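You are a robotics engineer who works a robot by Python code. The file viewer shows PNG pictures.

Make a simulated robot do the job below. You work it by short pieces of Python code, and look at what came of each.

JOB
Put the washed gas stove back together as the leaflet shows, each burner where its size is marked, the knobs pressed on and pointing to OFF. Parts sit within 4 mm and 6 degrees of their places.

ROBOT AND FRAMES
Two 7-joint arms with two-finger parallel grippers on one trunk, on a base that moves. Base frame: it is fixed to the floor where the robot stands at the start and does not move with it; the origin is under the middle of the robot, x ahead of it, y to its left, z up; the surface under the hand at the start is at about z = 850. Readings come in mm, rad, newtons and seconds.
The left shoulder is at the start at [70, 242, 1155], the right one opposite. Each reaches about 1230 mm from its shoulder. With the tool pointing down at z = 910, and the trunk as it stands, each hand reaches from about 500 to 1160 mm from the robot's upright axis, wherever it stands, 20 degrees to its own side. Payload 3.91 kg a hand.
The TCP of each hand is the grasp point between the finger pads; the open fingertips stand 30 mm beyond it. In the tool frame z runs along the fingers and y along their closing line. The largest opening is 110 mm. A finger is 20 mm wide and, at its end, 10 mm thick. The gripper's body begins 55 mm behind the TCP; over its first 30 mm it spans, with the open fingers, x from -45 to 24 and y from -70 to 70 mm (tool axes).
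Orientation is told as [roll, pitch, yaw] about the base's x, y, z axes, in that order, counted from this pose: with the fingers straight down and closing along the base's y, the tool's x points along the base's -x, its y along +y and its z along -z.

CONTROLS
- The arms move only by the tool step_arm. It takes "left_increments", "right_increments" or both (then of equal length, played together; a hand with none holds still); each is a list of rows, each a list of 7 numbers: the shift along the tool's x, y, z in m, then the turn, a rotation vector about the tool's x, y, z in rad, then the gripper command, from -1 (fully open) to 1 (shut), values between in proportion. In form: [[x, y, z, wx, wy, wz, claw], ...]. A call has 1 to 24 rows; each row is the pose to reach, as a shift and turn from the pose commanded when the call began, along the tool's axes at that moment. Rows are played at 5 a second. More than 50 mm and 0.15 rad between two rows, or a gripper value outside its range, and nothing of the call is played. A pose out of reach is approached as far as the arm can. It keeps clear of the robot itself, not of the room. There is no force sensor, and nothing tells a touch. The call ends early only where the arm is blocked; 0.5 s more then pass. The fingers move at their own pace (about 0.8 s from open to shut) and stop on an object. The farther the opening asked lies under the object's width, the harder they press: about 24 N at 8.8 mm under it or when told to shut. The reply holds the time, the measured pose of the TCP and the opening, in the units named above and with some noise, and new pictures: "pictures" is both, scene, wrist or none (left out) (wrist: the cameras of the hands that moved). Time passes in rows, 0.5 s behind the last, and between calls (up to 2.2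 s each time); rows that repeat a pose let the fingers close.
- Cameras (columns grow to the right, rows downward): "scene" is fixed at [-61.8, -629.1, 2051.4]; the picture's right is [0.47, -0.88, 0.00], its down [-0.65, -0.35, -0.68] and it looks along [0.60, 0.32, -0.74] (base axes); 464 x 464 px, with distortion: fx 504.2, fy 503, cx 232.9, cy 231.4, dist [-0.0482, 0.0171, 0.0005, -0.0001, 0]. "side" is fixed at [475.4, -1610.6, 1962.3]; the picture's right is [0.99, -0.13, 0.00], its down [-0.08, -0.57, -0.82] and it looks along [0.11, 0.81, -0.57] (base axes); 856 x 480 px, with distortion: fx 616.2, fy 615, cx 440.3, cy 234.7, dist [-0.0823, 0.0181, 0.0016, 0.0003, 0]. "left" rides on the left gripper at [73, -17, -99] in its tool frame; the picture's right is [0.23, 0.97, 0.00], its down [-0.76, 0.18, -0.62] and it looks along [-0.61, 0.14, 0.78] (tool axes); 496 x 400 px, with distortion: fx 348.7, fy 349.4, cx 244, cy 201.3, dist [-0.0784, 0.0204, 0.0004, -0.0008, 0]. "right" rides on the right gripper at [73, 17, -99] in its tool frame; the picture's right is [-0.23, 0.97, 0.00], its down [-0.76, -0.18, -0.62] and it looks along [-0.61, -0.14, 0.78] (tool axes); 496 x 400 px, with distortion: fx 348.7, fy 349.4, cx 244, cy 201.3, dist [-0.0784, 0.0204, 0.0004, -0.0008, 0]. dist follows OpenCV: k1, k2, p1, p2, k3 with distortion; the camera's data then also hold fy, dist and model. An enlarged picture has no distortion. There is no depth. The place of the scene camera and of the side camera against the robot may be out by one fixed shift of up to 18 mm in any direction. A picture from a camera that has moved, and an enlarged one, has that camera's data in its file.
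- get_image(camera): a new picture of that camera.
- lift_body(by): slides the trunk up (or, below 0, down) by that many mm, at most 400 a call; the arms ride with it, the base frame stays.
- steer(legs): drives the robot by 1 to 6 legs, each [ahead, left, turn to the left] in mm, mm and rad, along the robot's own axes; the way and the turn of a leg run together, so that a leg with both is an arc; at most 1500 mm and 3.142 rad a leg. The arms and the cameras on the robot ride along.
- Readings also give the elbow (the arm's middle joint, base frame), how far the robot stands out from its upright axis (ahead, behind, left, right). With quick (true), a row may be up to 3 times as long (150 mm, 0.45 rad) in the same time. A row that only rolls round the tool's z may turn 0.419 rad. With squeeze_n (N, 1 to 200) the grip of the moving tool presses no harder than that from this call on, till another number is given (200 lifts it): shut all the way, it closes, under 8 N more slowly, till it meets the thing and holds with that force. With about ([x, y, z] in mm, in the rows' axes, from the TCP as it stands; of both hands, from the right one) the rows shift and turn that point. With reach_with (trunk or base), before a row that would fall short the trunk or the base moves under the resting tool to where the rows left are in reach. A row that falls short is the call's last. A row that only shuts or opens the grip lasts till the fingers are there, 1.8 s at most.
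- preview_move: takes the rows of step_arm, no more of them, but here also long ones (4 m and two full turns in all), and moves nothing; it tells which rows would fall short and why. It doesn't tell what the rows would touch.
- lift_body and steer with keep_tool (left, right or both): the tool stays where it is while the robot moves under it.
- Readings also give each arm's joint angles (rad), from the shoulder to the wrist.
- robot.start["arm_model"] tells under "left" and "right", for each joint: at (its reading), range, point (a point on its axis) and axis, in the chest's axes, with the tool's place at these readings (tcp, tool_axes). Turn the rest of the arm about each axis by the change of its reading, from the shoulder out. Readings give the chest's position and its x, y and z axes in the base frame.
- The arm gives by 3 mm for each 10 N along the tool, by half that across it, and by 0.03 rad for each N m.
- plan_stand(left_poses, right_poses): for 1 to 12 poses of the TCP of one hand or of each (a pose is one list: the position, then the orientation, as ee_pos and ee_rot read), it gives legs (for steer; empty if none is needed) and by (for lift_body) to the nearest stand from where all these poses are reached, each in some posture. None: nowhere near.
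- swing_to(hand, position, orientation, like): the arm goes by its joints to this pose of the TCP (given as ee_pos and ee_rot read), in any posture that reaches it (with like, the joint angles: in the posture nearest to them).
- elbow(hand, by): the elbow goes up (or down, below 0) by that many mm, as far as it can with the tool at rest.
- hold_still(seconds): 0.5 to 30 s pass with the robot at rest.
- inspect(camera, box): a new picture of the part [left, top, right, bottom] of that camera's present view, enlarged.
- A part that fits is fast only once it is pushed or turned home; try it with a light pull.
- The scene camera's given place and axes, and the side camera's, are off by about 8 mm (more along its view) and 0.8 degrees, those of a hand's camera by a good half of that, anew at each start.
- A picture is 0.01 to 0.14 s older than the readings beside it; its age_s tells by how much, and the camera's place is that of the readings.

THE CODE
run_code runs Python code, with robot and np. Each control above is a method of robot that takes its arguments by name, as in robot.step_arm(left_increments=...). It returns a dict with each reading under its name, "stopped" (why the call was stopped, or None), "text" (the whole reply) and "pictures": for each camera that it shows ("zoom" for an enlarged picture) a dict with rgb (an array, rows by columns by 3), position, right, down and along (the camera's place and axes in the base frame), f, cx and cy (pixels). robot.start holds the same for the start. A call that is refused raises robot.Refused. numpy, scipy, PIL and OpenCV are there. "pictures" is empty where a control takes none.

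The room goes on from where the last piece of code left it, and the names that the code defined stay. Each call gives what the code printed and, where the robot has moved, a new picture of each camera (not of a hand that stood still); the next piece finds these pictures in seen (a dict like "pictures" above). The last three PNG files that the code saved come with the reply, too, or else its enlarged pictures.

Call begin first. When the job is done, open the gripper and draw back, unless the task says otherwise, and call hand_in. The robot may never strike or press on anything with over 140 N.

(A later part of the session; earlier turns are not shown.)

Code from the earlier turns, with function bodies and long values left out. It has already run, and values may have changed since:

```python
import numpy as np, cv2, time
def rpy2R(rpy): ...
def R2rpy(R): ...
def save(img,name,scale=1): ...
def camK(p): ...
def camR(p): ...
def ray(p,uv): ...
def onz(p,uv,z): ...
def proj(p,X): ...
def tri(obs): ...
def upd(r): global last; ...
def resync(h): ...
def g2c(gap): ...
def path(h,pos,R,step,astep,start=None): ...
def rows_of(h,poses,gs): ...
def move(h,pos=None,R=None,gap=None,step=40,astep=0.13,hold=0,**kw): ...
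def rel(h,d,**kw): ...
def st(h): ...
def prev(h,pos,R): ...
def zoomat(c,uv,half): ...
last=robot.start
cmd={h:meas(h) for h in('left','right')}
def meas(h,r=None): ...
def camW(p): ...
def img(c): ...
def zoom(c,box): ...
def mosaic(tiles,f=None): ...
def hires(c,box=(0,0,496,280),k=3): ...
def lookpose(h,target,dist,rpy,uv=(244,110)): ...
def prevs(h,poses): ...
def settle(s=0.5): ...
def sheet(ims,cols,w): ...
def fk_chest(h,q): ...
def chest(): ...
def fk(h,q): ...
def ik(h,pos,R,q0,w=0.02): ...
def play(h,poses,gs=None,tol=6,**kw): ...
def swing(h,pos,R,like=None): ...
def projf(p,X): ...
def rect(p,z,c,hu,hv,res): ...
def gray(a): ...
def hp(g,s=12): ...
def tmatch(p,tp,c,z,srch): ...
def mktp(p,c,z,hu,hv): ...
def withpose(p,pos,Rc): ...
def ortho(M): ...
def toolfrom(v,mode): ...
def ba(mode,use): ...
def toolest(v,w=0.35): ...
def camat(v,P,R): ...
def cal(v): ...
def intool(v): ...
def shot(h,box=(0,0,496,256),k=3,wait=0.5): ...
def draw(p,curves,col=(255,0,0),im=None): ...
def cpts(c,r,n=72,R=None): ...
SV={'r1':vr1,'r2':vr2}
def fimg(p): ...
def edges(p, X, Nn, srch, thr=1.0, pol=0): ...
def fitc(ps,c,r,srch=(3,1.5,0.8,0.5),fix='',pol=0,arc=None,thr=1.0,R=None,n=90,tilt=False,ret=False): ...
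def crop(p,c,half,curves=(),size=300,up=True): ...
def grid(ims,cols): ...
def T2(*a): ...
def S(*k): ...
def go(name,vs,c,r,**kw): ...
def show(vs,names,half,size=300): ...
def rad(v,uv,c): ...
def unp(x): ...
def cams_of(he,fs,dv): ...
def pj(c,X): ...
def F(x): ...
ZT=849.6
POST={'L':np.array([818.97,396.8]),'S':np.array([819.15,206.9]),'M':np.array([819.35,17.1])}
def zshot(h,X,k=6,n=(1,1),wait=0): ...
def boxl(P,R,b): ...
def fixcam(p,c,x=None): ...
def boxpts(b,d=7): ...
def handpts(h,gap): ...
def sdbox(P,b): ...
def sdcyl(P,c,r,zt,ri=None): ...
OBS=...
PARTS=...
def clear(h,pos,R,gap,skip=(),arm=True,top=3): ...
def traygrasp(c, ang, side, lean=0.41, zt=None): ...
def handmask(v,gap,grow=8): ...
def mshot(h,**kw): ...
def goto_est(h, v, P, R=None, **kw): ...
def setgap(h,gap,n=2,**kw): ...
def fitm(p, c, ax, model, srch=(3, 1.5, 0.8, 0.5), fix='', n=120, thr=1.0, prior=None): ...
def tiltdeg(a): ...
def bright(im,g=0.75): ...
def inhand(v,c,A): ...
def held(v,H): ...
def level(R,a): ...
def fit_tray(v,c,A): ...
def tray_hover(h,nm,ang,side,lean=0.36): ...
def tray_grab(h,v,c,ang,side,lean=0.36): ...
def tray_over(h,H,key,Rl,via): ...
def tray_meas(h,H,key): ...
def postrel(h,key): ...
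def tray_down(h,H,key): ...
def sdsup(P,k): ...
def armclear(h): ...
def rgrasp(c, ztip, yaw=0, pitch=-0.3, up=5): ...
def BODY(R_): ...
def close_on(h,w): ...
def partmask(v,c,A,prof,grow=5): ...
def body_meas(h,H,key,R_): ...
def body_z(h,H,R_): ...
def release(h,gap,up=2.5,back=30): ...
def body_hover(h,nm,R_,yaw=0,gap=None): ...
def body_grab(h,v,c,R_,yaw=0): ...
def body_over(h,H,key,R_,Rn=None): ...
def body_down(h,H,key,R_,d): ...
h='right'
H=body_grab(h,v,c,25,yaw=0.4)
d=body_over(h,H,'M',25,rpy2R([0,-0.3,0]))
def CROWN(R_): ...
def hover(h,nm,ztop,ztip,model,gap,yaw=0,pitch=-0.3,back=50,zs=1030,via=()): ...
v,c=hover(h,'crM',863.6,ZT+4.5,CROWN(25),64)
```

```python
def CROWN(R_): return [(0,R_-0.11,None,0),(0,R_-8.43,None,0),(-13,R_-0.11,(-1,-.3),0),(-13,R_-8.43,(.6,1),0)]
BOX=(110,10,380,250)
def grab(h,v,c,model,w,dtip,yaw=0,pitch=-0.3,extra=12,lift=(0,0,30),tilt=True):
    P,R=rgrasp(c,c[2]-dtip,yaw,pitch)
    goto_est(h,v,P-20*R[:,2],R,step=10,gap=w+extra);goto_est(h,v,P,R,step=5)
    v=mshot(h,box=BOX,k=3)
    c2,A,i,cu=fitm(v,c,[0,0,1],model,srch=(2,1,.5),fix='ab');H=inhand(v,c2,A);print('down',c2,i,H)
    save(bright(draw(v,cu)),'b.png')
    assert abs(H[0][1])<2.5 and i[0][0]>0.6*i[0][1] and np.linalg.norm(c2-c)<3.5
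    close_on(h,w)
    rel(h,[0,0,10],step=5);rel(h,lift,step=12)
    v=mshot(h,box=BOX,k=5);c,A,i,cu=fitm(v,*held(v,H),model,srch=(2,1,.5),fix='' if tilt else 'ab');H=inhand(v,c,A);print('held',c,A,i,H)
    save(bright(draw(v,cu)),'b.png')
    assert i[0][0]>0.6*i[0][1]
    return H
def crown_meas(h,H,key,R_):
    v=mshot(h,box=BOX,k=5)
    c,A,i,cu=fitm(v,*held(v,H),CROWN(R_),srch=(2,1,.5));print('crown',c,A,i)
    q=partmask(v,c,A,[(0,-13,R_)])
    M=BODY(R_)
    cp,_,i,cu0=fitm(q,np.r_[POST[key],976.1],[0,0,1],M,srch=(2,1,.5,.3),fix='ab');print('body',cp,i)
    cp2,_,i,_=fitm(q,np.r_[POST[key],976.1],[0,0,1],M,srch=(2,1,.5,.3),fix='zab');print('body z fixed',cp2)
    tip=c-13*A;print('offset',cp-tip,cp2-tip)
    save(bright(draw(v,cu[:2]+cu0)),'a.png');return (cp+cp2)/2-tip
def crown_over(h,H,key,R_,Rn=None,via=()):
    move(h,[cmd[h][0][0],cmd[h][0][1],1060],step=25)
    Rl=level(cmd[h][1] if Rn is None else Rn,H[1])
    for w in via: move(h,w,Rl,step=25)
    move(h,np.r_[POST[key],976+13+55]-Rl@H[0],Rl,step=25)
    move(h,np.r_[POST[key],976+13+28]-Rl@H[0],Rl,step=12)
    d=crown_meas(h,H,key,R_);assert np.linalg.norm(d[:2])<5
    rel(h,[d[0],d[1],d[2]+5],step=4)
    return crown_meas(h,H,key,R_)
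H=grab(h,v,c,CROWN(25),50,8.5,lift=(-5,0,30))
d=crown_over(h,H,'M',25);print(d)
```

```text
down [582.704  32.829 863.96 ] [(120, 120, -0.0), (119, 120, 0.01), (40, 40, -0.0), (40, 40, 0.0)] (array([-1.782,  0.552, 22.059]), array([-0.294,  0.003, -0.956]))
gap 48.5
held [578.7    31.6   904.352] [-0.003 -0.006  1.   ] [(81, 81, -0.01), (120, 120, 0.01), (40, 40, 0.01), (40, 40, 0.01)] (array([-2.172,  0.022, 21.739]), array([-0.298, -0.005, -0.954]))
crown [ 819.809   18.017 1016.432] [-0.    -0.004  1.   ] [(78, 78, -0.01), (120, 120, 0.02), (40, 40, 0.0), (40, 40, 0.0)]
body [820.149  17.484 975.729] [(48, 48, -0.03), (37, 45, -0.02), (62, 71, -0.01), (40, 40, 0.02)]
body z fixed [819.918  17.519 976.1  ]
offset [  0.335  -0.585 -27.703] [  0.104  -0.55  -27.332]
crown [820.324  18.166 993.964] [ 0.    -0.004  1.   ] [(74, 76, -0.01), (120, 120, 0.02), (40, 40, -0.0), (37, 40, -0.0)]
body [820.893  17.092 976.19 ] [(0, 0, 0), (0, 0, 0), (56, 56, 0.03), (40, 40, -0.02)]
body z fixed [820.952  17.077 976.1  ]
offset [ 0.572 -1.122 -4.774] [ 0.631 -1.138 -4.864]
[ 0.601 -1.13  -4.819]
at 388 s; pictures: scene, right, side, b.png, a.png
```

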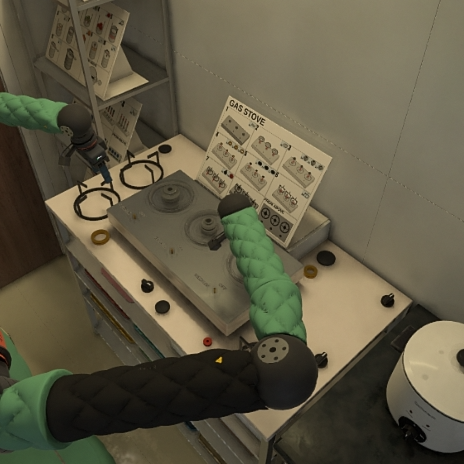

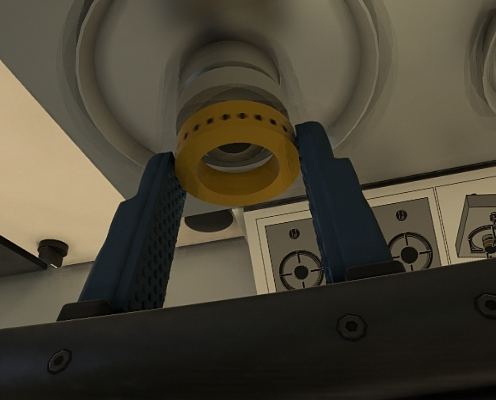

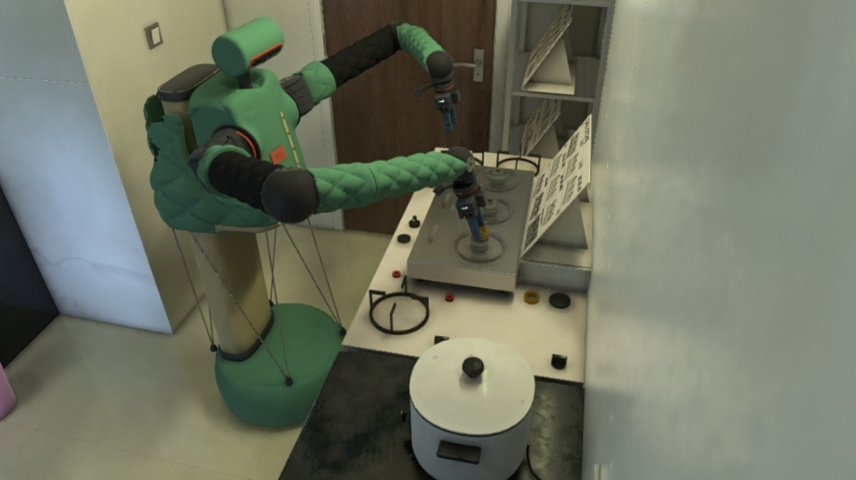

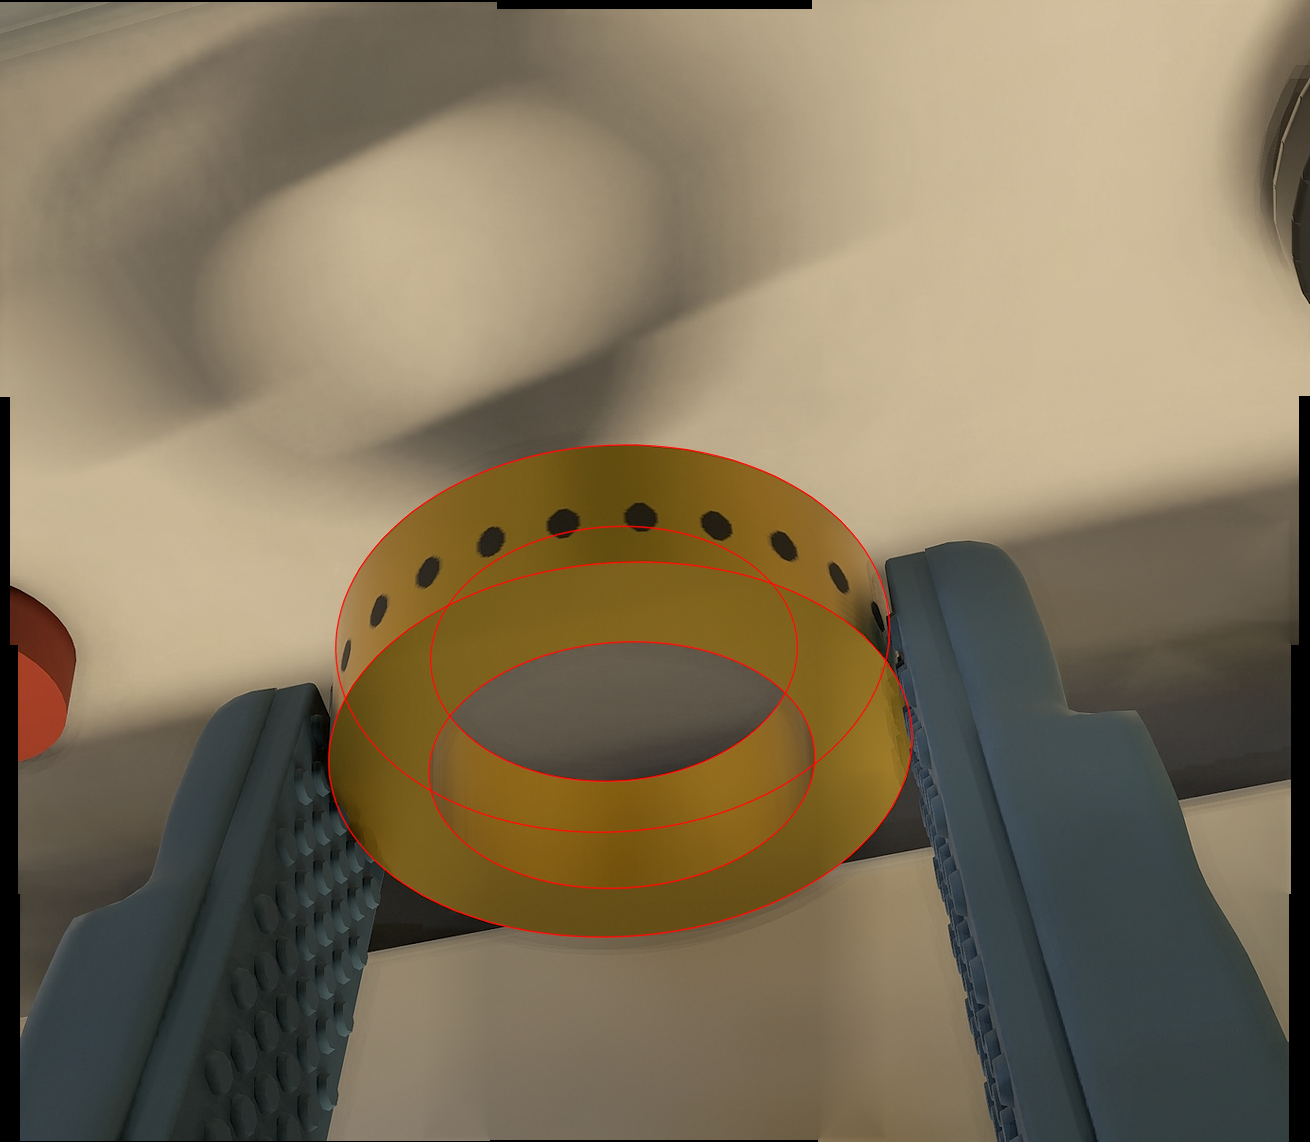

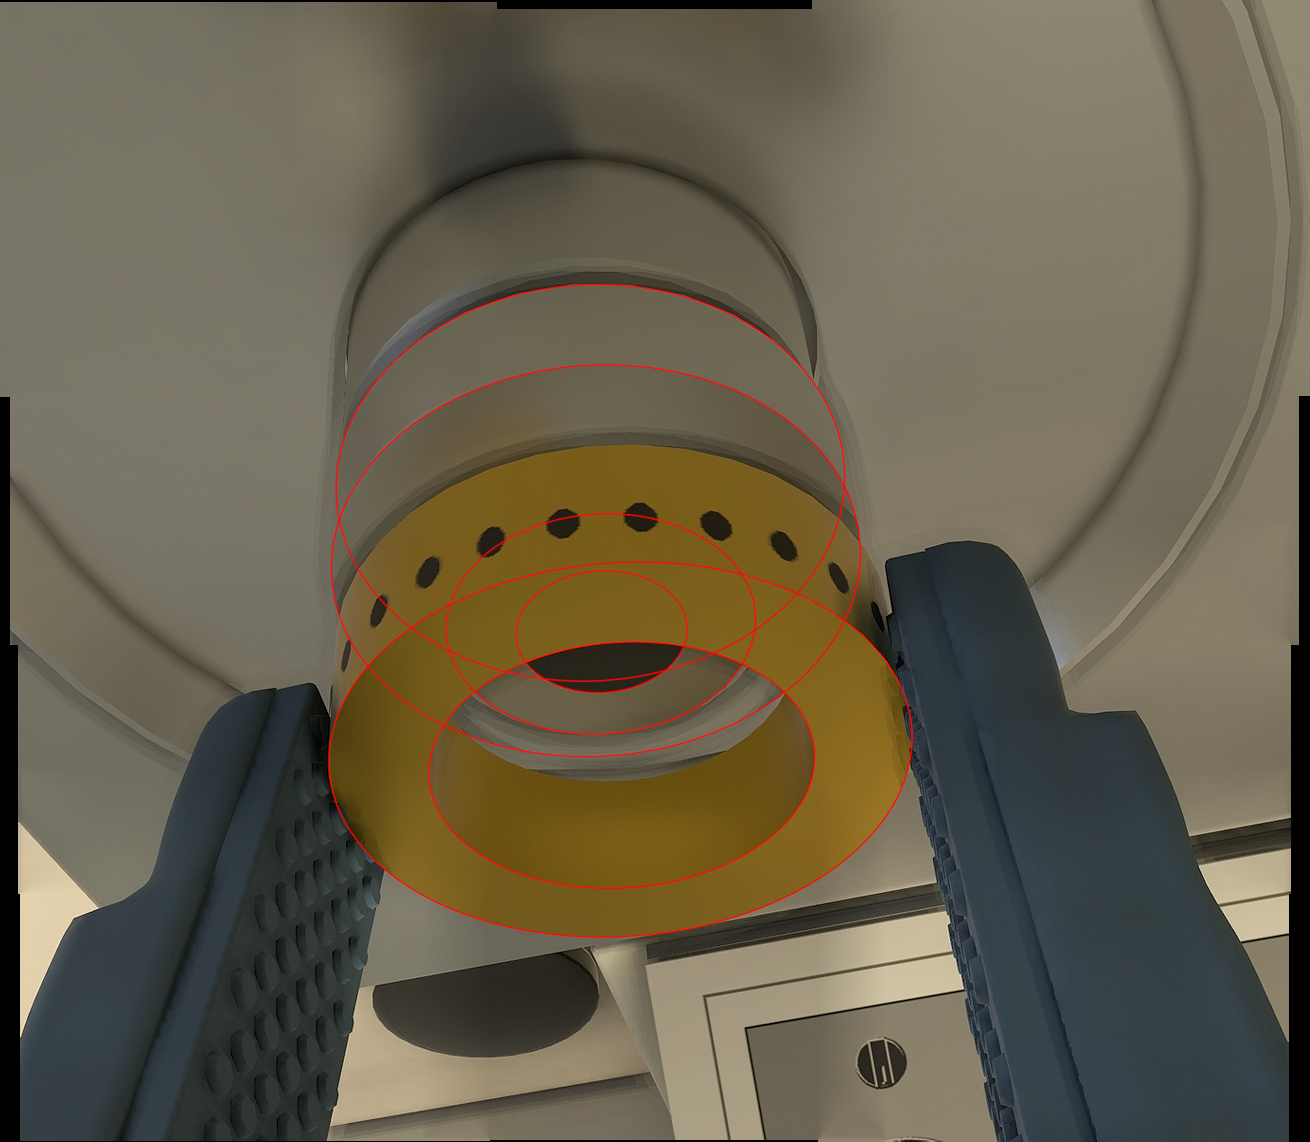

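```python
def part_z(h,H,model,k=3):
    v=mshot(h,box=(170,90,320,215),k=k)
    c,A,i,cu=fitm(v,*held(v,H),model,srch=(2,1,.5))
    print('top',c.round(2),'tilt',tiltdeg(A),'slip',(inhand(v,c,A)[0]-H[0]).round(2),'lag',(v['T'][0]-cmd[h][0]).round(2),[k[0] for k in i]);return c,A
def crown_down(h,H,key,R_,d):
    rel(h,[d[0]*.8,d[1]*.8,d[2]+2],step=3);rel(h,[0,0,-2-6.2-1.5],step=1.5);c,A=part_z(h,H,CROWN(R_))
    assert c[2]<984.3 and tiltdeg(A)<2
    release(h,2*R_+14,up=1)
    v=mshot(h,box=BOX,k=4);c,A,i,cu=fitm(v,np.r_[POST[key],983],[0,0,1],CROWN(R_)[:3],srch=(2,1,.5));print('placed',c,A,i)
    cb,_,i,cu2=fitm(v,c-[0,0,7],[0,0,1],[BODY(R_)[3],(0,7.94,(0.3,1),0)],srch=(1,.5),fix='ab');print('rel body',c-cb,i)
    PARTS['cr'+key]=(tuple(POST[key]),R_,983);save(bright(draw(v,cu+cu2)),'b.png')
    rel(h,[-30,0,40],step=20)
crown_down(h,H,'M',25,d)
for pitch in(-0.3,-0.15,0):
  for yaw in np.arange(-1.8,1.81,0.3):
    P,R=rgrasp(PARTS['crS'][0],ZT+5,yaw,pitch);o,q=clear(h,P,R,54,skip=('crS',))
    if o[0][0]>-3: print(pitch,round(yaw,1),o,q)
```

```text
top [819.22  16.87 983.42] tilt 0.5 slip [ 0.52  0.13 -0.74] lag [-0.12  1.07  0.91] [69, 120, 38, 0]
placed [819.473  16.926 983.39 ] [-0.    -0.001  1.   ] [(120, 120, -0.01), (120, 120, 0.02), (40, 40, 0.01)]
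rel body [-0.107 -0.04   6.599] [(40, 40, 0.01), (51, 51, -0.0)]
-0.3 1.5 [(-1.1, 'fore', 'trayA'), (2.3, 'body', 'stove'), (4.5, 'fing', 'stove')] (array([ 2.02,  0.55, -2.57,  1.67, -1.9 ,  0.34, -3.  ]), np.float64(18.99))
-0.15 0.9 [(-2.0, 'body', 'leaflet'), (-0.9, 'body', 'stove'), (1.5, 'fing', 'stove')] (array([ 1.76,  0.65, -2.04,  1.48, -1.57,  1.05, -3.  ]), np.float64(9.18))
-0.15 1.2 [(-0.9, 'body', 'stove'), (0.6, 'fing', 'stove'), (6.7, 'fore', 'crM')] (array([ 2.04,  0.48, -2.57,  1.61, -1.58,  0.58, -3.  ]), np.float64(14.86))
0 1.2 [(0.5, 'fore', 'crM'), (0.6, 'body', 'stand'), (2.1, 'body', 'leaflet')] (array([ 2.02,  0.46, -2.51,  1.59, -1.57,  0.77, -3.  ]), np.float64(15.38))
at 396 s; pictures: scene, right, side, b.png
```

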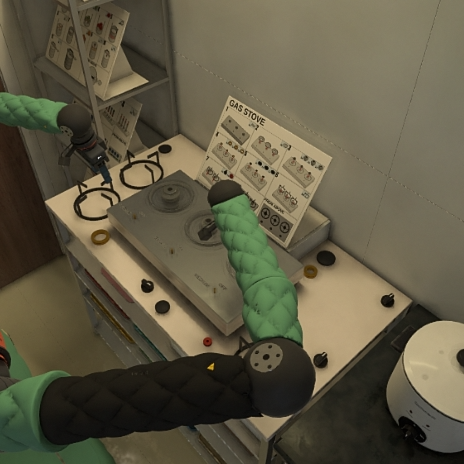

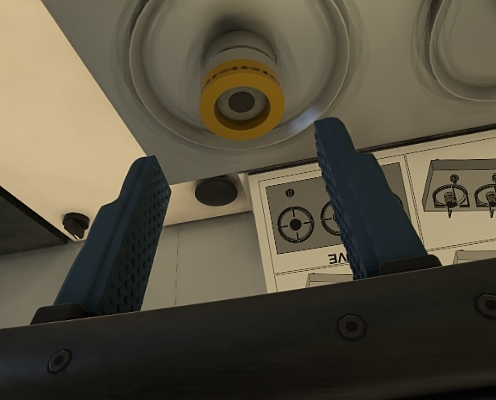

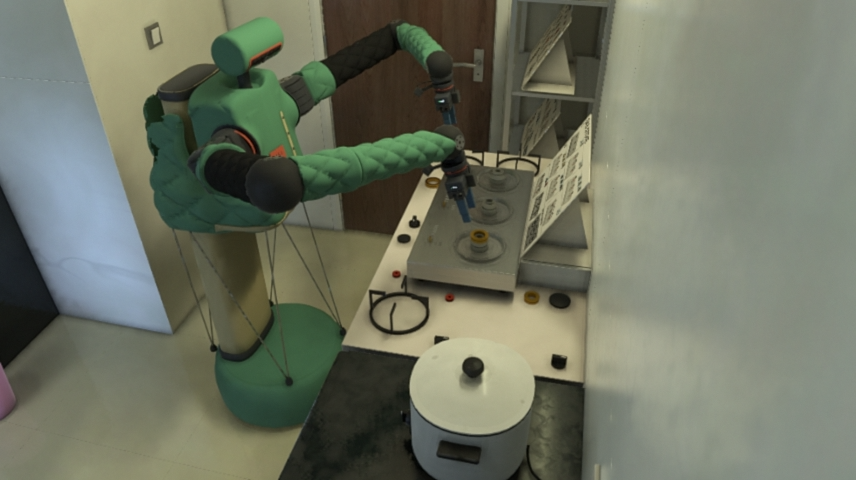

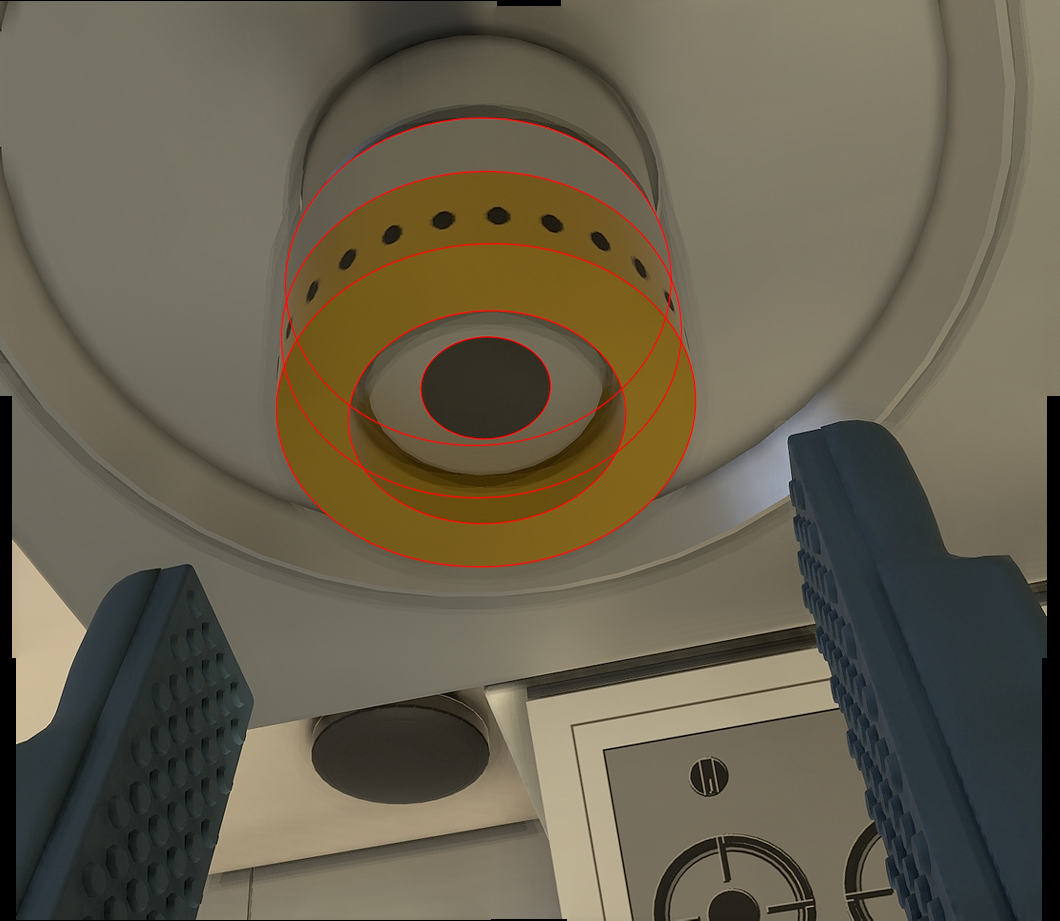

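```python
move(h,[850,-150,1080],[0,-0.15,0.35],gap=110,step=25)
move(h,[905,-150,1010],[0,-0.15,0.35],step=20);SV['k1']=mshot(h);st(h)
move(h,[990,-160,1000],[0,0.1,0.2],step=20);SV['k2']=mshot(h);st(h)
save(bright(SV['k1']['rgb']),'a.png');save(bright(SV['k2']['rgb']),'b.png')
```

```text
right pos [ 904.631 -150.    1010.3  ] rpy [-0.001 -0.15   0.35 ] gap 109.9 cmd [ 905. -150. 1010.] [ 0.   -0.15  0.35] q [1.939, 0.836, -2.009, 1.557, -1.372, 1.269, -2.84] t 400.2
right pos [ 991.047 -160.316  998.8  ] rpy [0.002 0.099 0.2  ] gap 109.9 cmd [ 990. -160. 1000.] [-0.   0.1  0.2] q [1.843, 0.613, -2.002, 1.122, -1.23, 1.517, -2.911] t 402.1
at 402 s; pictures: scene, right, side, a.png, b.png
```

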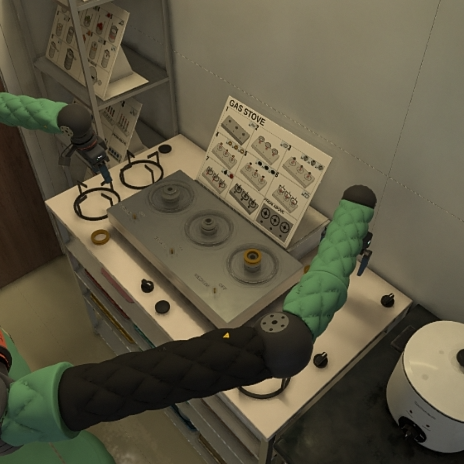

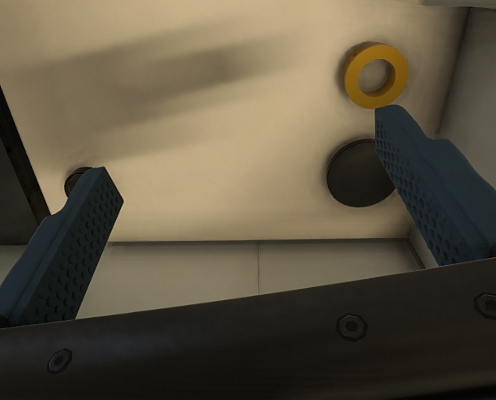

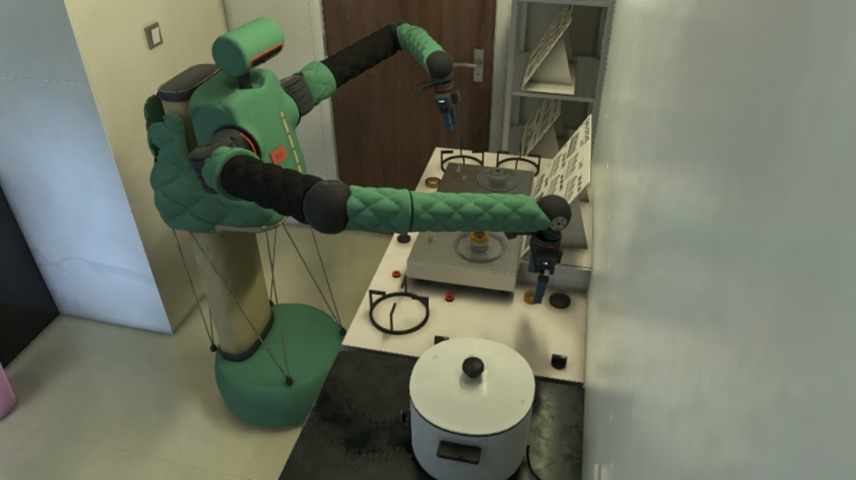

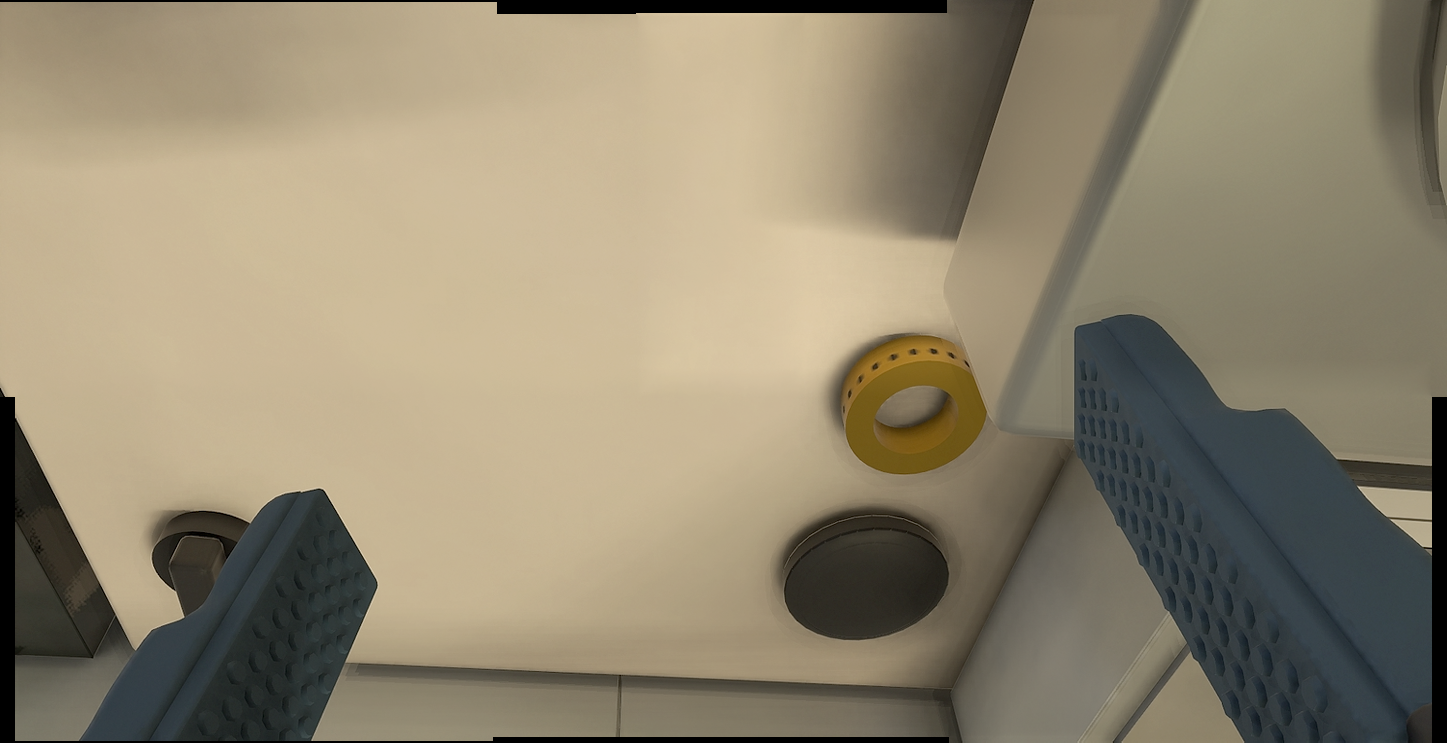

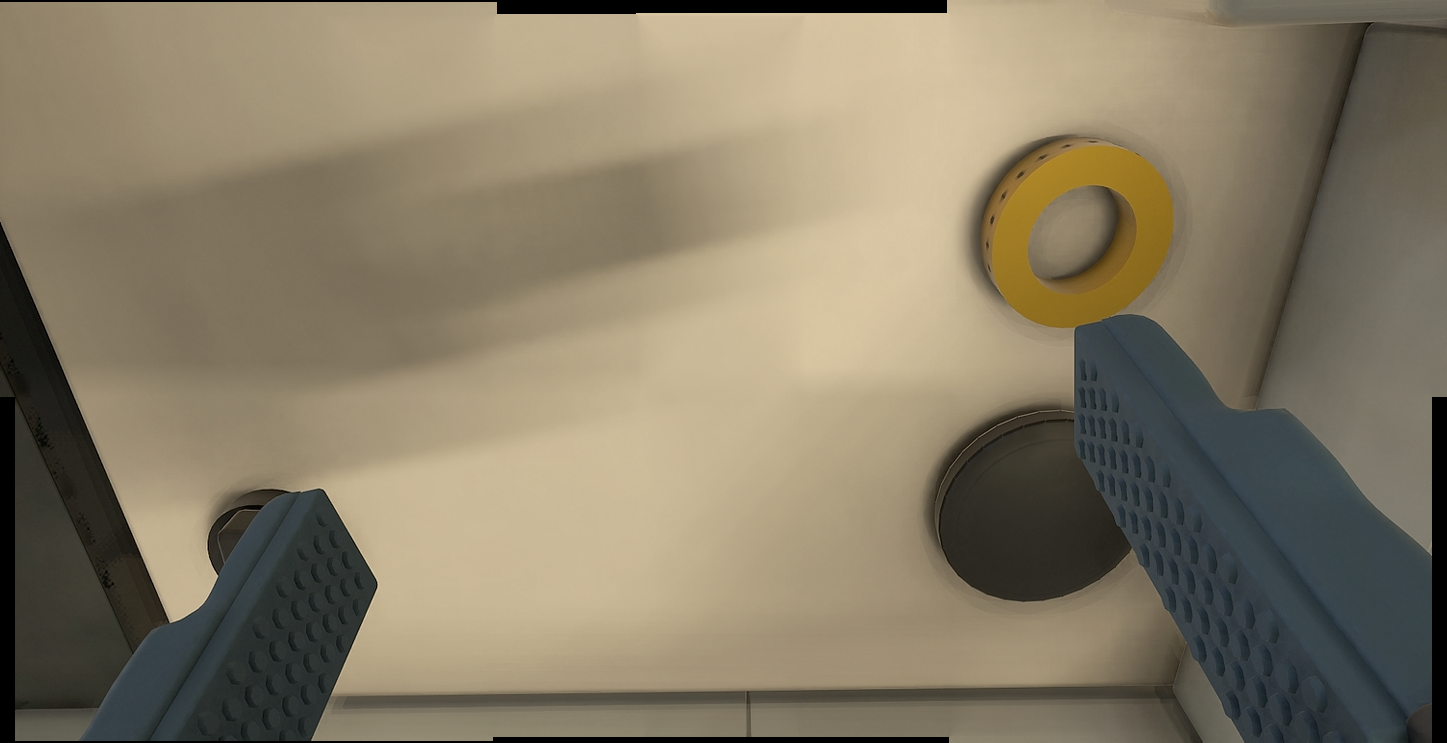

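```python
for k in('k1','k2'): print(fitm(SV[k],[983.5,-70,863.5],[0,0,1],CROWN(21),fix='ab')[::2])
print('stove corner',onz(SV['k1'],(1001,428),933),onz(SV['k2'],(1215,20),933),onz(SV['k2'],(1400,23),934))
print('stand foot',onz(SV['k2'],(1368,27),850),onz(SV['k2'],(1256,400),850),onz(SV['k2'],(1172,686),850),onz(SV['k1'],(951,689),850))
for uv in((1168,613),(1080,738),(1186,650),(1118,738)):
    r_=ray(SV['k1'],uv);o=SV['k1']['position'];print('stand top edge',o+r_*(-10-o[1])/r_[1],onz(SV['k1'],uv,936))
print('leaflet corner',onz(SV['k1'],(1338,461),936),onz(SV['r11'],(1158,680),936))
go('capLt',['k1','k2','r2'],[1058,-66,861],30,arc=(0,1),srch=(3,2,1,.5))
go('capLb',['k1','k2','r2'],[1058,-66,855],30,arc=(-1,-.3),srch=(3,2,1,.5))
save(grid(show(['k1','k2'],['capLt','capLb'],40,600),2),'a.png')
```

```text
(array([982.245, -71.185, 864.566]), [(107, 120, 0.02), (120, 120, -0.01), (40, 44, 0.0), (38, 38, -0.03)])
(array([982.782, -71.539, 863.428]), [(94, 99, -0.01), (120, 120, -0.0), (30, 41, 0.06), (33, 39, -0.09)])
stove corner [932.65  -79.344 933.   ] [934.05  -81.329 933.   ] [935.251 -54.548 934.   ]
stand foot [941.384 -11.569 850.   ] [1029.796  -11.921  850.   ] [1130.383  -11.708  850.   ] [1130.763  -10.712  850.   ]
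stand top edge [992.781 -10.    927.341] [983.504 -17.916 936.   ]
stand top edge [1052.026  -10.     927.533] [1039.889  -17.75   936.   ]
stand top edge [992.687 -10.    940.15 ] [997.506  -5.886 936.   ]
stand top edge [1033.596  -10.     939.858] [1039.107   -6.183  936.   ]
leaflet corner [932.325  -4.097 936.   ] [931.433 -45.604 936.   ]
capLt [1058.74  -67.36  861.39   29.35] [(45, 0.04), (10, 0.44), (45, 0.04)]
capLb [1056.5   -68.24  857.44   28.64] [(33, 0.05), (14, 0.24), (10, 0.36)]
at 402 s; pictures: a.png
```

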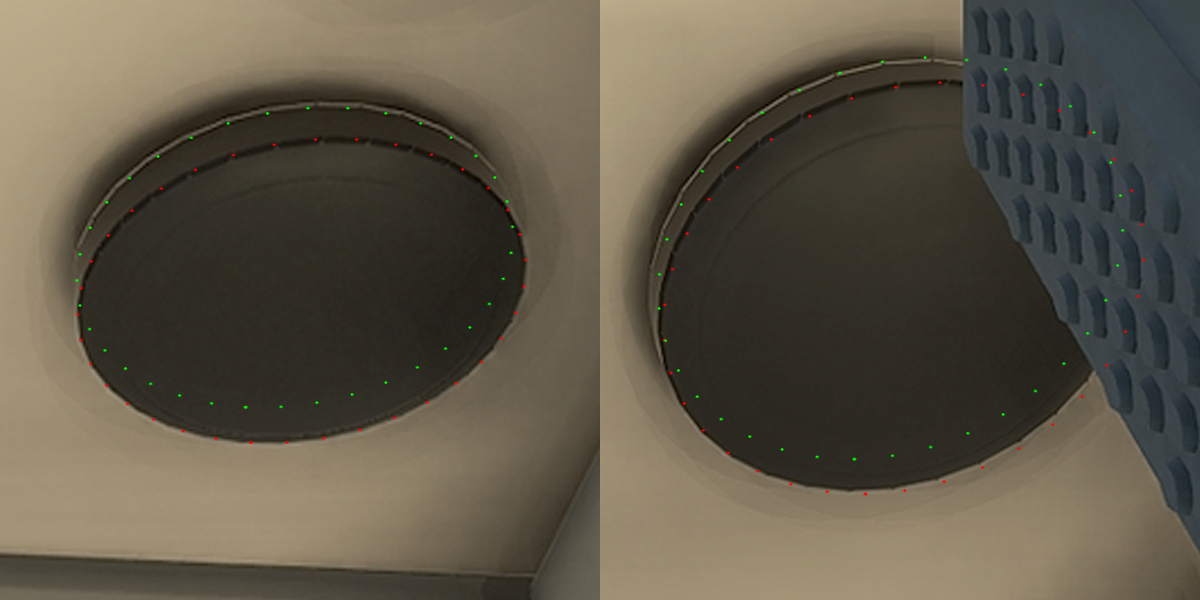

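```python
OBS['stove']=lambda P:sdbox(P,[633,935.5,-82.5,497,0,936.2]);OBS['stand']=lambda P:sdbox(P,[940,1140,-12,428,0,937])
OBS['leaflet']=lambda P:np.maximum(sdbox(P,[932,1140,-5,423,0,1203]),((P[:,2]-934)*0.485-(P[:,0]-934)*0.875))
OBS['wall']=lambda P:1130-P[:,0]
PARTS['crS']=((982.5,-71.3),21,864);PARTS['capL']=((1058.5,-67.5),29.5,863)
def search(h,nm,ztip,gap,yaws,pitches,n=8):
    out=[]
    for pitch in pitches:
        for yaw in yaws:
            P,R=rgrasp(PARTS[nm][0],ztip+max(0,10*abs(np.sin(pitch))-3),yaw,pitch);o,q=clear(h,P,R,gap,skip=(nm,),arm=False)
            out.append((o[0][0],pitch,yaw,P,R))
    out.sort(key=lambda t:-t[0])
    for s,pitch,yaw,P,R in out[:n]: print(round(pitch,2),round(yaw,2),*clear(h,P,R,gap,skip=(nm,)))
search(h,'crS',855,52,np.arange(-3.1,3.1,0.15),[-0.6,-0.45,-0.3,0,0.3,0.45,0.6],16)
print()
search(h,'capL',854.5,68,np.arange(-3.1,3.1,0.15),[-0.6,-0.45,-0.3,0,0.3,0.45,0.6],16)
```

```text
-0.3 2.15 [(10.0, 'fing', 'capL'), (10.8, 'fing', 'stove'), (11.7, 'body', 'leaflet')] (array([ 1.76,  0.41, -2.57,  0.91, -2.86, -1.14, -2.44]), np.float64(21.18))
-0.45 2.3 [(-32.4, 'fore', 'wall'), (9.7, 'fing', 'capL'), (13.3, 'fing', 'stove')] (array([ 1.43,  0.17, -2.57,  0.03, -2.86, -1.9 , -2.32]), np.float64(17.35))
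-0.45 2.45 [(-33.5, 'fore', 'wall'), (8.6, 'body', 'leaflet'), (13.2, 'fing', 'capL')] (array([ 1.43,  0.17, -2.57,  0.03, -2.86, -1.94, -2.42]), np.float64(18.42))
-0.45 2.15 [(-31.3, 'fore', 'wall'), (8.4, 'fing', 'capL'), (10.6, 'fing', 'stove')] (array([ 1.43,  0.18, -2.57,  0.03, -2.86, -1.86, -2.21]), np.float64(16.54))
-0.6 2.3 [(-32.2, 'fore', 'wall'), (7.7, 'fing', 'capL'), (12.0, 'wrist', 'wall')] (array([ 1.43,  0.17, -2.57,  0.03, -2.86, -1.97, -2.28]), np.float64(13.62))
0.6 -0.85 [(5.9, 'fore', 'wall'), (7.5, 'fing', 'capL'), (12.8, 'fing', 'stove')] (array([ 1.59,  0.47, -1.94,  0.79, -0.76,  1.61, -2.07]), np.float64(0.0))
-0.45 2.0 [(7.4, 'fing', 'stove'), (8.4, 'fing', 'capL'), (16.6, 'body', 'stove')] (array([ 1.72,  0.4 , -2.57,  0.81, -2.86, -1.29, -2.25]), np.float64(16.78))
0.45 -0.55 [(6.1, 'fore', 'wall'), (6.7, 'cam', 'leaflet'), (9.0, 'body', 'stand')] (array([ 1.63,  0.44, -1.98,  0.83, -0.92,  1.62, -2.29]), np.float64(0.0))
-0.6 2.0 [(-0.9, 'fore', 'wall'), (6.6, 'fing', 'capL'), (9.4, 'fing', 'stove')] (array([ 1.65,  0.34, -2.57,  0.62, -2.86, -1.51, -2.18]), np.float64(12.92))
-0.6 2.15 [(-30.9, 'fore', 'wall'), (6.6, 'fing', 'capL'), (10.5, 'fing', 'stove')] (array([ 1.43,  0.18, -2.57,  0.03, -2.86, -1.93, -2.19]), np.float64(12.6))
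0.6 -1.15 [(6.6, 'fing', 'capL'), (9.4, 'fing', 'stove'), (25.0, 'cam', 'leaflet')] (array([ 1.63,  0.56, -1.97,  0.94, -0.7 ,  1.4 , -1.8 ]), np.float64(0.0))
0.6 -1.0 [(6.6, 'fing', 'capL'), (10.4, 'fing', 'stove'), (20.3, 'fore', 'wall')] (array([ 1.61,  0.51, -1.95,  0.86, -0.73,  1.51, -1.93]), np.float64(0.0))
-0.3 2.3 [(-32.0, 'fore', 'wall'), (5.2, 'body', 'leaflet'), (10.9, 'body', 'stand')] (array([ 1.43,  0.17, -2.57,  0.03, -2.86, -1.82, -2.37]), np.float64(21.02))
-0.3 2.0 [(5.1, 'fing', 'stove'), (9.1, 'fing', 'capL'), (10.0, 'body', 'stove')] (array([ 1.79,  0.45, -2.57,  1.01, -2.86, -1.01, -2.35]), np.float64(20.35))
0.45 -1.15 [(5.1, 'cam', 'leaflet'), (7.1, 'fing', 'stove'), (8.4, 'fing', 'capL')] (array([ 1.68,  0.56, -2.02,  1.02, -0.81,  1.33, -1.73]), np.float64(0.0))
-0.6 1.85 [(4.8, 'fing', 'stove'), (6.6, 'fing', 'capL'), (19.6, 'body', 'stove')] (array([ 1.75,  0.43, -2.57,  0.87, -2.86, -1.26, -2.13]), np.float64(11.99))

-0.6 0.8 [(16.3, 'body', 'stove'), (16.5, 'fing', 'stand'), (16.6, 'fing', 'crS')] (array([ 1.74,  0.68, -2.09,  1.4 , -1.57,  0.55, -3.  ]), np.float64(7.51))
-0.45 0.95 [(11.1, 'body', 'wall'), (12.3, 'fing', 'crS'), (16.9, 'body', 'leaflet')] (array([ 1.82,  0.61, -2.22,  1.42, -1.57,  0.59, -3.  ]), np.float64(11.54))
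0.6 -2.2 [(10.8, 'fing', 'crS'), (20.2, 'fing', 'stand'), (20.3, 'cam', 'wall')] (array([ 1.82,  0.55, -2.32,  1.14, -0.57,  0.66, -0.88]), np.float64(0.0))
-0.6 0.95 [(10.5, 'fing', 'crS'), (18.9, 'body', 'wall'), (20.4, 'fing', 'stand')] (array([ 1.84,  0.63, -2.28,  1.45, -1.57,  0.4 , -3.  ]), np.float64(10.89))
-0.45 0.8 [(9.5, 'body', 'leaflet'), (13.8, 'body', 'stand'), (16.7, 'fing', 'stand')] (array([ 1.72,  0.65, -2.03,  1.37, -1.57,  0.74, -3.  ]), np.float64(8.22))
0.45 -2.05 [(8.1, 'fing', 'crS'), (9.9, 'cam', 'wall'), (15.4, 'body', 'wall')] (array([ 1.76,  0.53, -2.2 ,  1.04, -0.77,  0.89, -0.9 ]), np.float64(0.0))
0.45 -2.2 [(7.5, 'cam', 'wall'), (12.6, 'fing', 'crS'), (18.1, 'cam', 'leaflet')] (array([ 1.81,  0.51, -2.3 ,  1.09, -0.73,  0.79, -0.74]), np.float64(0.0))
0.6 -2.35 [(7.1, 'body', 'stove'), (16.3, 'fing', 'stand'), (16.9, 'fing', 'crS')] (array([ 1.91,  0.48, -2.53,  1.2 , -0.4 ,  0.51, -0.81]), np.float64(0.0))
0.45 -2.5 [(7.0, 'cam', 'wall'), (9.2, 'body', 'stand'), (11.1, 'body', 'stove')] (array([ 1.93,  0.42, -2.57,  1.18, -0.62,  0.59, -0.44]), np.float64(0.0))
0.45 -1.9 [(6.9, 'fing', 'crS'), (9.4, 'body', 'wall'), (13.7, 'cam', 'wall')] (array([ 1.71,  0.52, -2.12,  0.98, -0.78,  1.  , -1.07]), np.float64(0.0))
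0.45 -2.35 [(6.5, 'cam', 'wall'), (11.8, 'body', 'stove'), (16.5, 'fing', 'stand')] (array([ 1.89,  0.46, -2.47,  1.14, -0.63,  0.67, -0.62]), np.float64(0.0))
-0.45 1.1 [(6.4, 'body', 'wall'), (8.0, 'fing', 'crS'), (20.7, 'fore', 'stove')] (array([ 1.95,  0.53, -2.48,  1.47, -1.57,  0.36, -3.  ]), np.float64(14.52))
0.6 -2.05 [(6.2, 'fing', 'crS'), (20.0, 'cam', 'wall'), (20.8, 'body', 'wall')] (array([ 1.74,  0.57, -2.17,  1.07, -0.64,  0.8 , -1.02]), np.float64(0.0))
-0.6 1.1 [(6.0, 'fing', 'crS'), (11.6, 'fore', 'stove'), (12.5, 'body', 'wall')] (array([ 1.96,  0.54, -2.54,  1.48, -1.57,  0.17, -3.  ]), np.float64(13.91))
0.6 -1.75 [(5.2, 'fing', 'crS'), (7.0, 'body', 'wall'), (20.3, 'fing', 'wall')] (array([ 1.64,  0.54, -2.  ,  0.91, -0.67,  1.07, -1.32]), np.float64(0.0))
-0.6 1.25 [(3.0, 'fore', 'stove'), (5.1, 'fing', 'crS'), (7.4, 'body', 'wall')] (array([ 1.96,  0.54, -2.57,  1.5 , -1.69,  0.08, -3.  ]), np.float64(16.56))
at 402 s; pictures: none, as the robot has not moved
```

```python
move(h,[900,-170,1080],[0,0,0],step=25)
move(h,[640,-150,1130],[0,0,0],step=30);st(h)
qa=np.array(last['right_joint angles']);qa[5]=0.2;Pa,Ra,_=fk(h,qa);print(Pa,R2rpy(Ra),prevs(h,[(Pa,Ra)]))
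print([clear(h,p,r_,110,arm=False,top=1)[0] for p,r_ in path(h,Pa,Ra,60,0.4)])
```

```text
right pos [ 639.778 -149.112 1130.5  ] rpy [ 0.002 -0.004  0.001] gap 109.9 cmd [ 640. -150. 1130.] [0. 0. 0.] q [2.25, 1.124, -2.007, 2.1, -1.244, 1.587, -2.232] t 406.3
[ 745.419   -0.007 1293.443] [ 1.345 -0.657 -0.525] every row is in reach
[[(200.2, 'fing', 'supA')], [(210.3, 'fing', 'stove')], [(220.6, 'fing', 'crM')], [(224.4, 'fing', 'crM')], [(249.0, 'fing', 'crM')]]
at 406 s; pictures: scene, right, side
```

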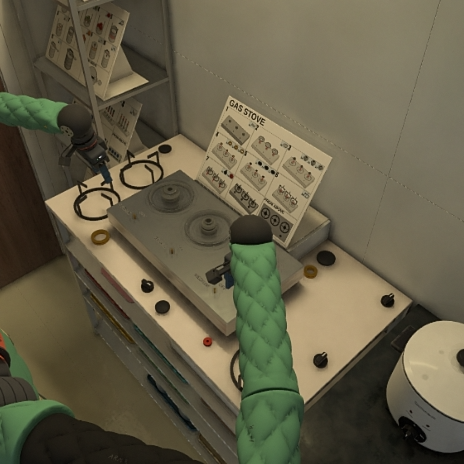

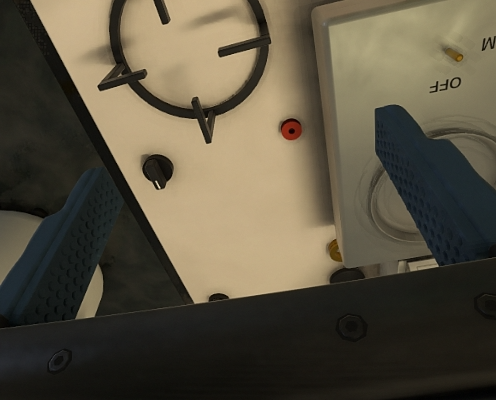

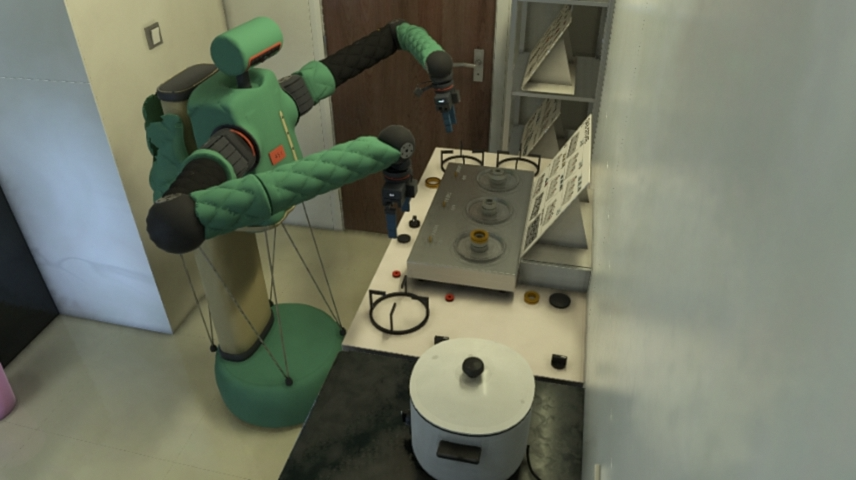

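```python
move(h,Pa,Ra,step=30);st(h)
q=np.array(last['right_joint angles']);qb=q.copy();qb[4]+=np.pi;qb[5]*=-1;qb[6]+=np.pi;print(qb)
try:
    swing(h,Pa,Ra,like=qb);st(h)
    print(prevs(h,[(np.array([640,-150,1130.]),rpy2R([0,0,0]))]))
    move(h,[640,-150,1130],[0,0,0],step=30);st(h)
except robot.Refused as ex: print(ex)
```

```text
right pos [ 745.127    1.174 1296.2  ] rpy [ 1.348 -0.654 -0.524] gap 109.9 cmd [ 745.419   -0.007 1293.443] [ 1.345 -0.657 -0.525] q [2.086, 1.155, -1.782, 2.115, -1.391, 0.293, -2.11] t 409.0
[ 2.086  1.155 -1.782  2.115  1.751 -0.293  1.032]
right pos [ 745.881    0.279 1292.   ] rpy [ 1.346 -0.656 -0.525] gap 109.9 cmd [ 745.419   -0.007 1293.443] [ 1.345 -0.657 -0.525] q [2.251, 1.134, -1.99, 2.119, 1.836, -0.209, 0.972] t 415.4
every row is in reach
right pos [ 638.945 -150.908 1130.9  ] rpy [ 0.     0.002 -0.004] gap 109.9 cmd [ 640. -150. 1130.] [-0.  0.  0.] q [2.374, 1.098, -2.161, 2.103, 1.932, -1.525, 0.887] t 418.1
at 418 s; pictures: scene, side
```

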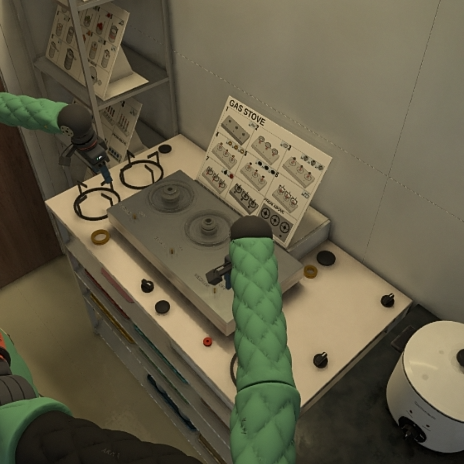

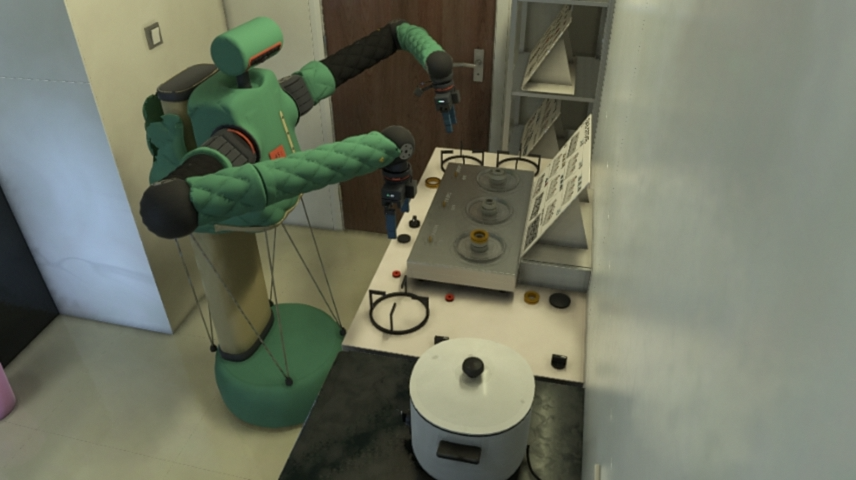

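```python
search(h,'crS',855,52,np.arange(1.9,2.5,0.08),[-0.45,-0.38,-0.3],8)
P,R=rgrasp(PARTS['crS'][0],855.7,2.22,-0.38)
for b in(0,20,40,60,90,130): print(b,clear(h,P-b*R[:,2],R,52,skip=('crS',)))
print(prevs(h,[(np.array([900,-200,1060.]),rpy2R([0,-0.2,1.1])),(P-130*R[:,2],R),(P,R)]))
```

```text
-0.45 2.38 [(11.3, 'fing', 'capL'), (11.5, 'body', 'leaflet'), (15.3, 'body', 'stand')] (array([ 1.55,  0.5 , -1.77,  0.87,  2.1 , -1.61, -2.05]), np.float64(0.0))
-0.38 2.3 [(10.5, 'body', 'leaflet'), (10.6, 'fing', 'capL'), (13.4, 'fing', 'stove')] (array([ 1.57,  0.53, -1.8 ,  0.95,  2.07, -1.52, -1.94]), np.float64(0.0))
-0.3 2.14 [(9.9, 'fing', 'capL'), (10.5, 'fing', 'stove'), (11.9, 'body', 'stove')] (array([ 1.6 ,  0.56, -1.83,  1.04,  2.02, -1.42, -1.74]), np.float64(0.0))
-0.45 2.3 [(9.7, 'fing', 'capL'), (13.3, 'fing', 'stove'), (15.2, 'body', 'leaflet')] (array([ 1.55,  0.51, -1.76,  0.9 ,  2.11, -1.57, -1.97]), np.float64(0.0))
-0.38 2.22 [(9.6, 'fing', 'capL'), (11.6, 'fing', 'stove'), (14.2, 'body', 'leaflet')] (array([ 1.57,  0.54, -1.79,  0.97,  2.07, -1.49, -1.86]), np.float64(0.0))
-0.38 2.14 [(9.1, 'fing', 'capL'), (10.6, 'fing', 'stove'), (15.7, 'body', 'stove')] (array([ 1.58,  0.56, -1.79,  0.99,  2.07, -1.46, -1.78]), np.float64(0.0))
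-0.45 2.22 [(8.7, 'fing', 'capL'), (11.5, 'fing', 'stove'), (19.2, 'body', 'leaflet')] (array([ 1.55,  0.53, -1.76,  0.92,  2.11, -1.54, -1.89]), np.float64(0.0))
-0.38 2.06 [(8.6, 'fing', 'stove'), (9.1, 'fing', 'capL'), (14.5, 'body', 'stove')] (array([ 1.58,  0.57, -1.79,  1.02,  2.08, -1.43, -1.7 ]), np.float64(0.0))
0 ([(9.5, 'fing', 'capL'), (11.6, 'fing', 'stove'), (14.2, 'body', 'leaflet')], (array([ 1.57,  0.54, -1.79,  0.97,  2.07, -1.49, -1.86]), np.float64(0.0)))
20 ([(12.1, 'fing', 'capL'), (17.7, 'fing', 'stove'), (20.1, 'body', 'leaflet')], (array([ 1.59,  0.54, -1.79,  0.95,  2.08, -1.52, -1.87]), np.float64(0.0)))
40 ([(24.5, 'fing', 'stove'), (26.0, 'body', 'leaflet'), (26.5, 'fing', 'capL')], (array([ 1.61,  0.54, -1.79,  0.94,  2.08, -1.54, -1.87]), np.float64(0.0)))
60 ([(23.9, 'fore', 'wall'), (24.1, 'body', 'wall'), (30.9, 'wrist', 'wall')], (array([ 1.62,  0.53, -1.78,  0.91,  2.09, -1.57, -1.88]), np.float64(0.0)))
90 ([(17.2, 'fore', 'wall'), (17.3, 'body', 'wall'), (24.2, 'wrist', 'wall')], (array([ 1.65,  0.52, -1.78,  0.88,  2.09, -1.61, -1.9 ]), np.float64(0.0)))
130 ([(8.2, 'fore', 'wall'), (8.4, 'body', 'wall'), (15.2, 'wrist', 'wall')], (array([ 1.68,  0.51, -1.77,  0.82,  2.1 , -1.66, -1.92]), np.float64(0.0)))
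every row is in reach
at 418 s; pictures: scene, side
```

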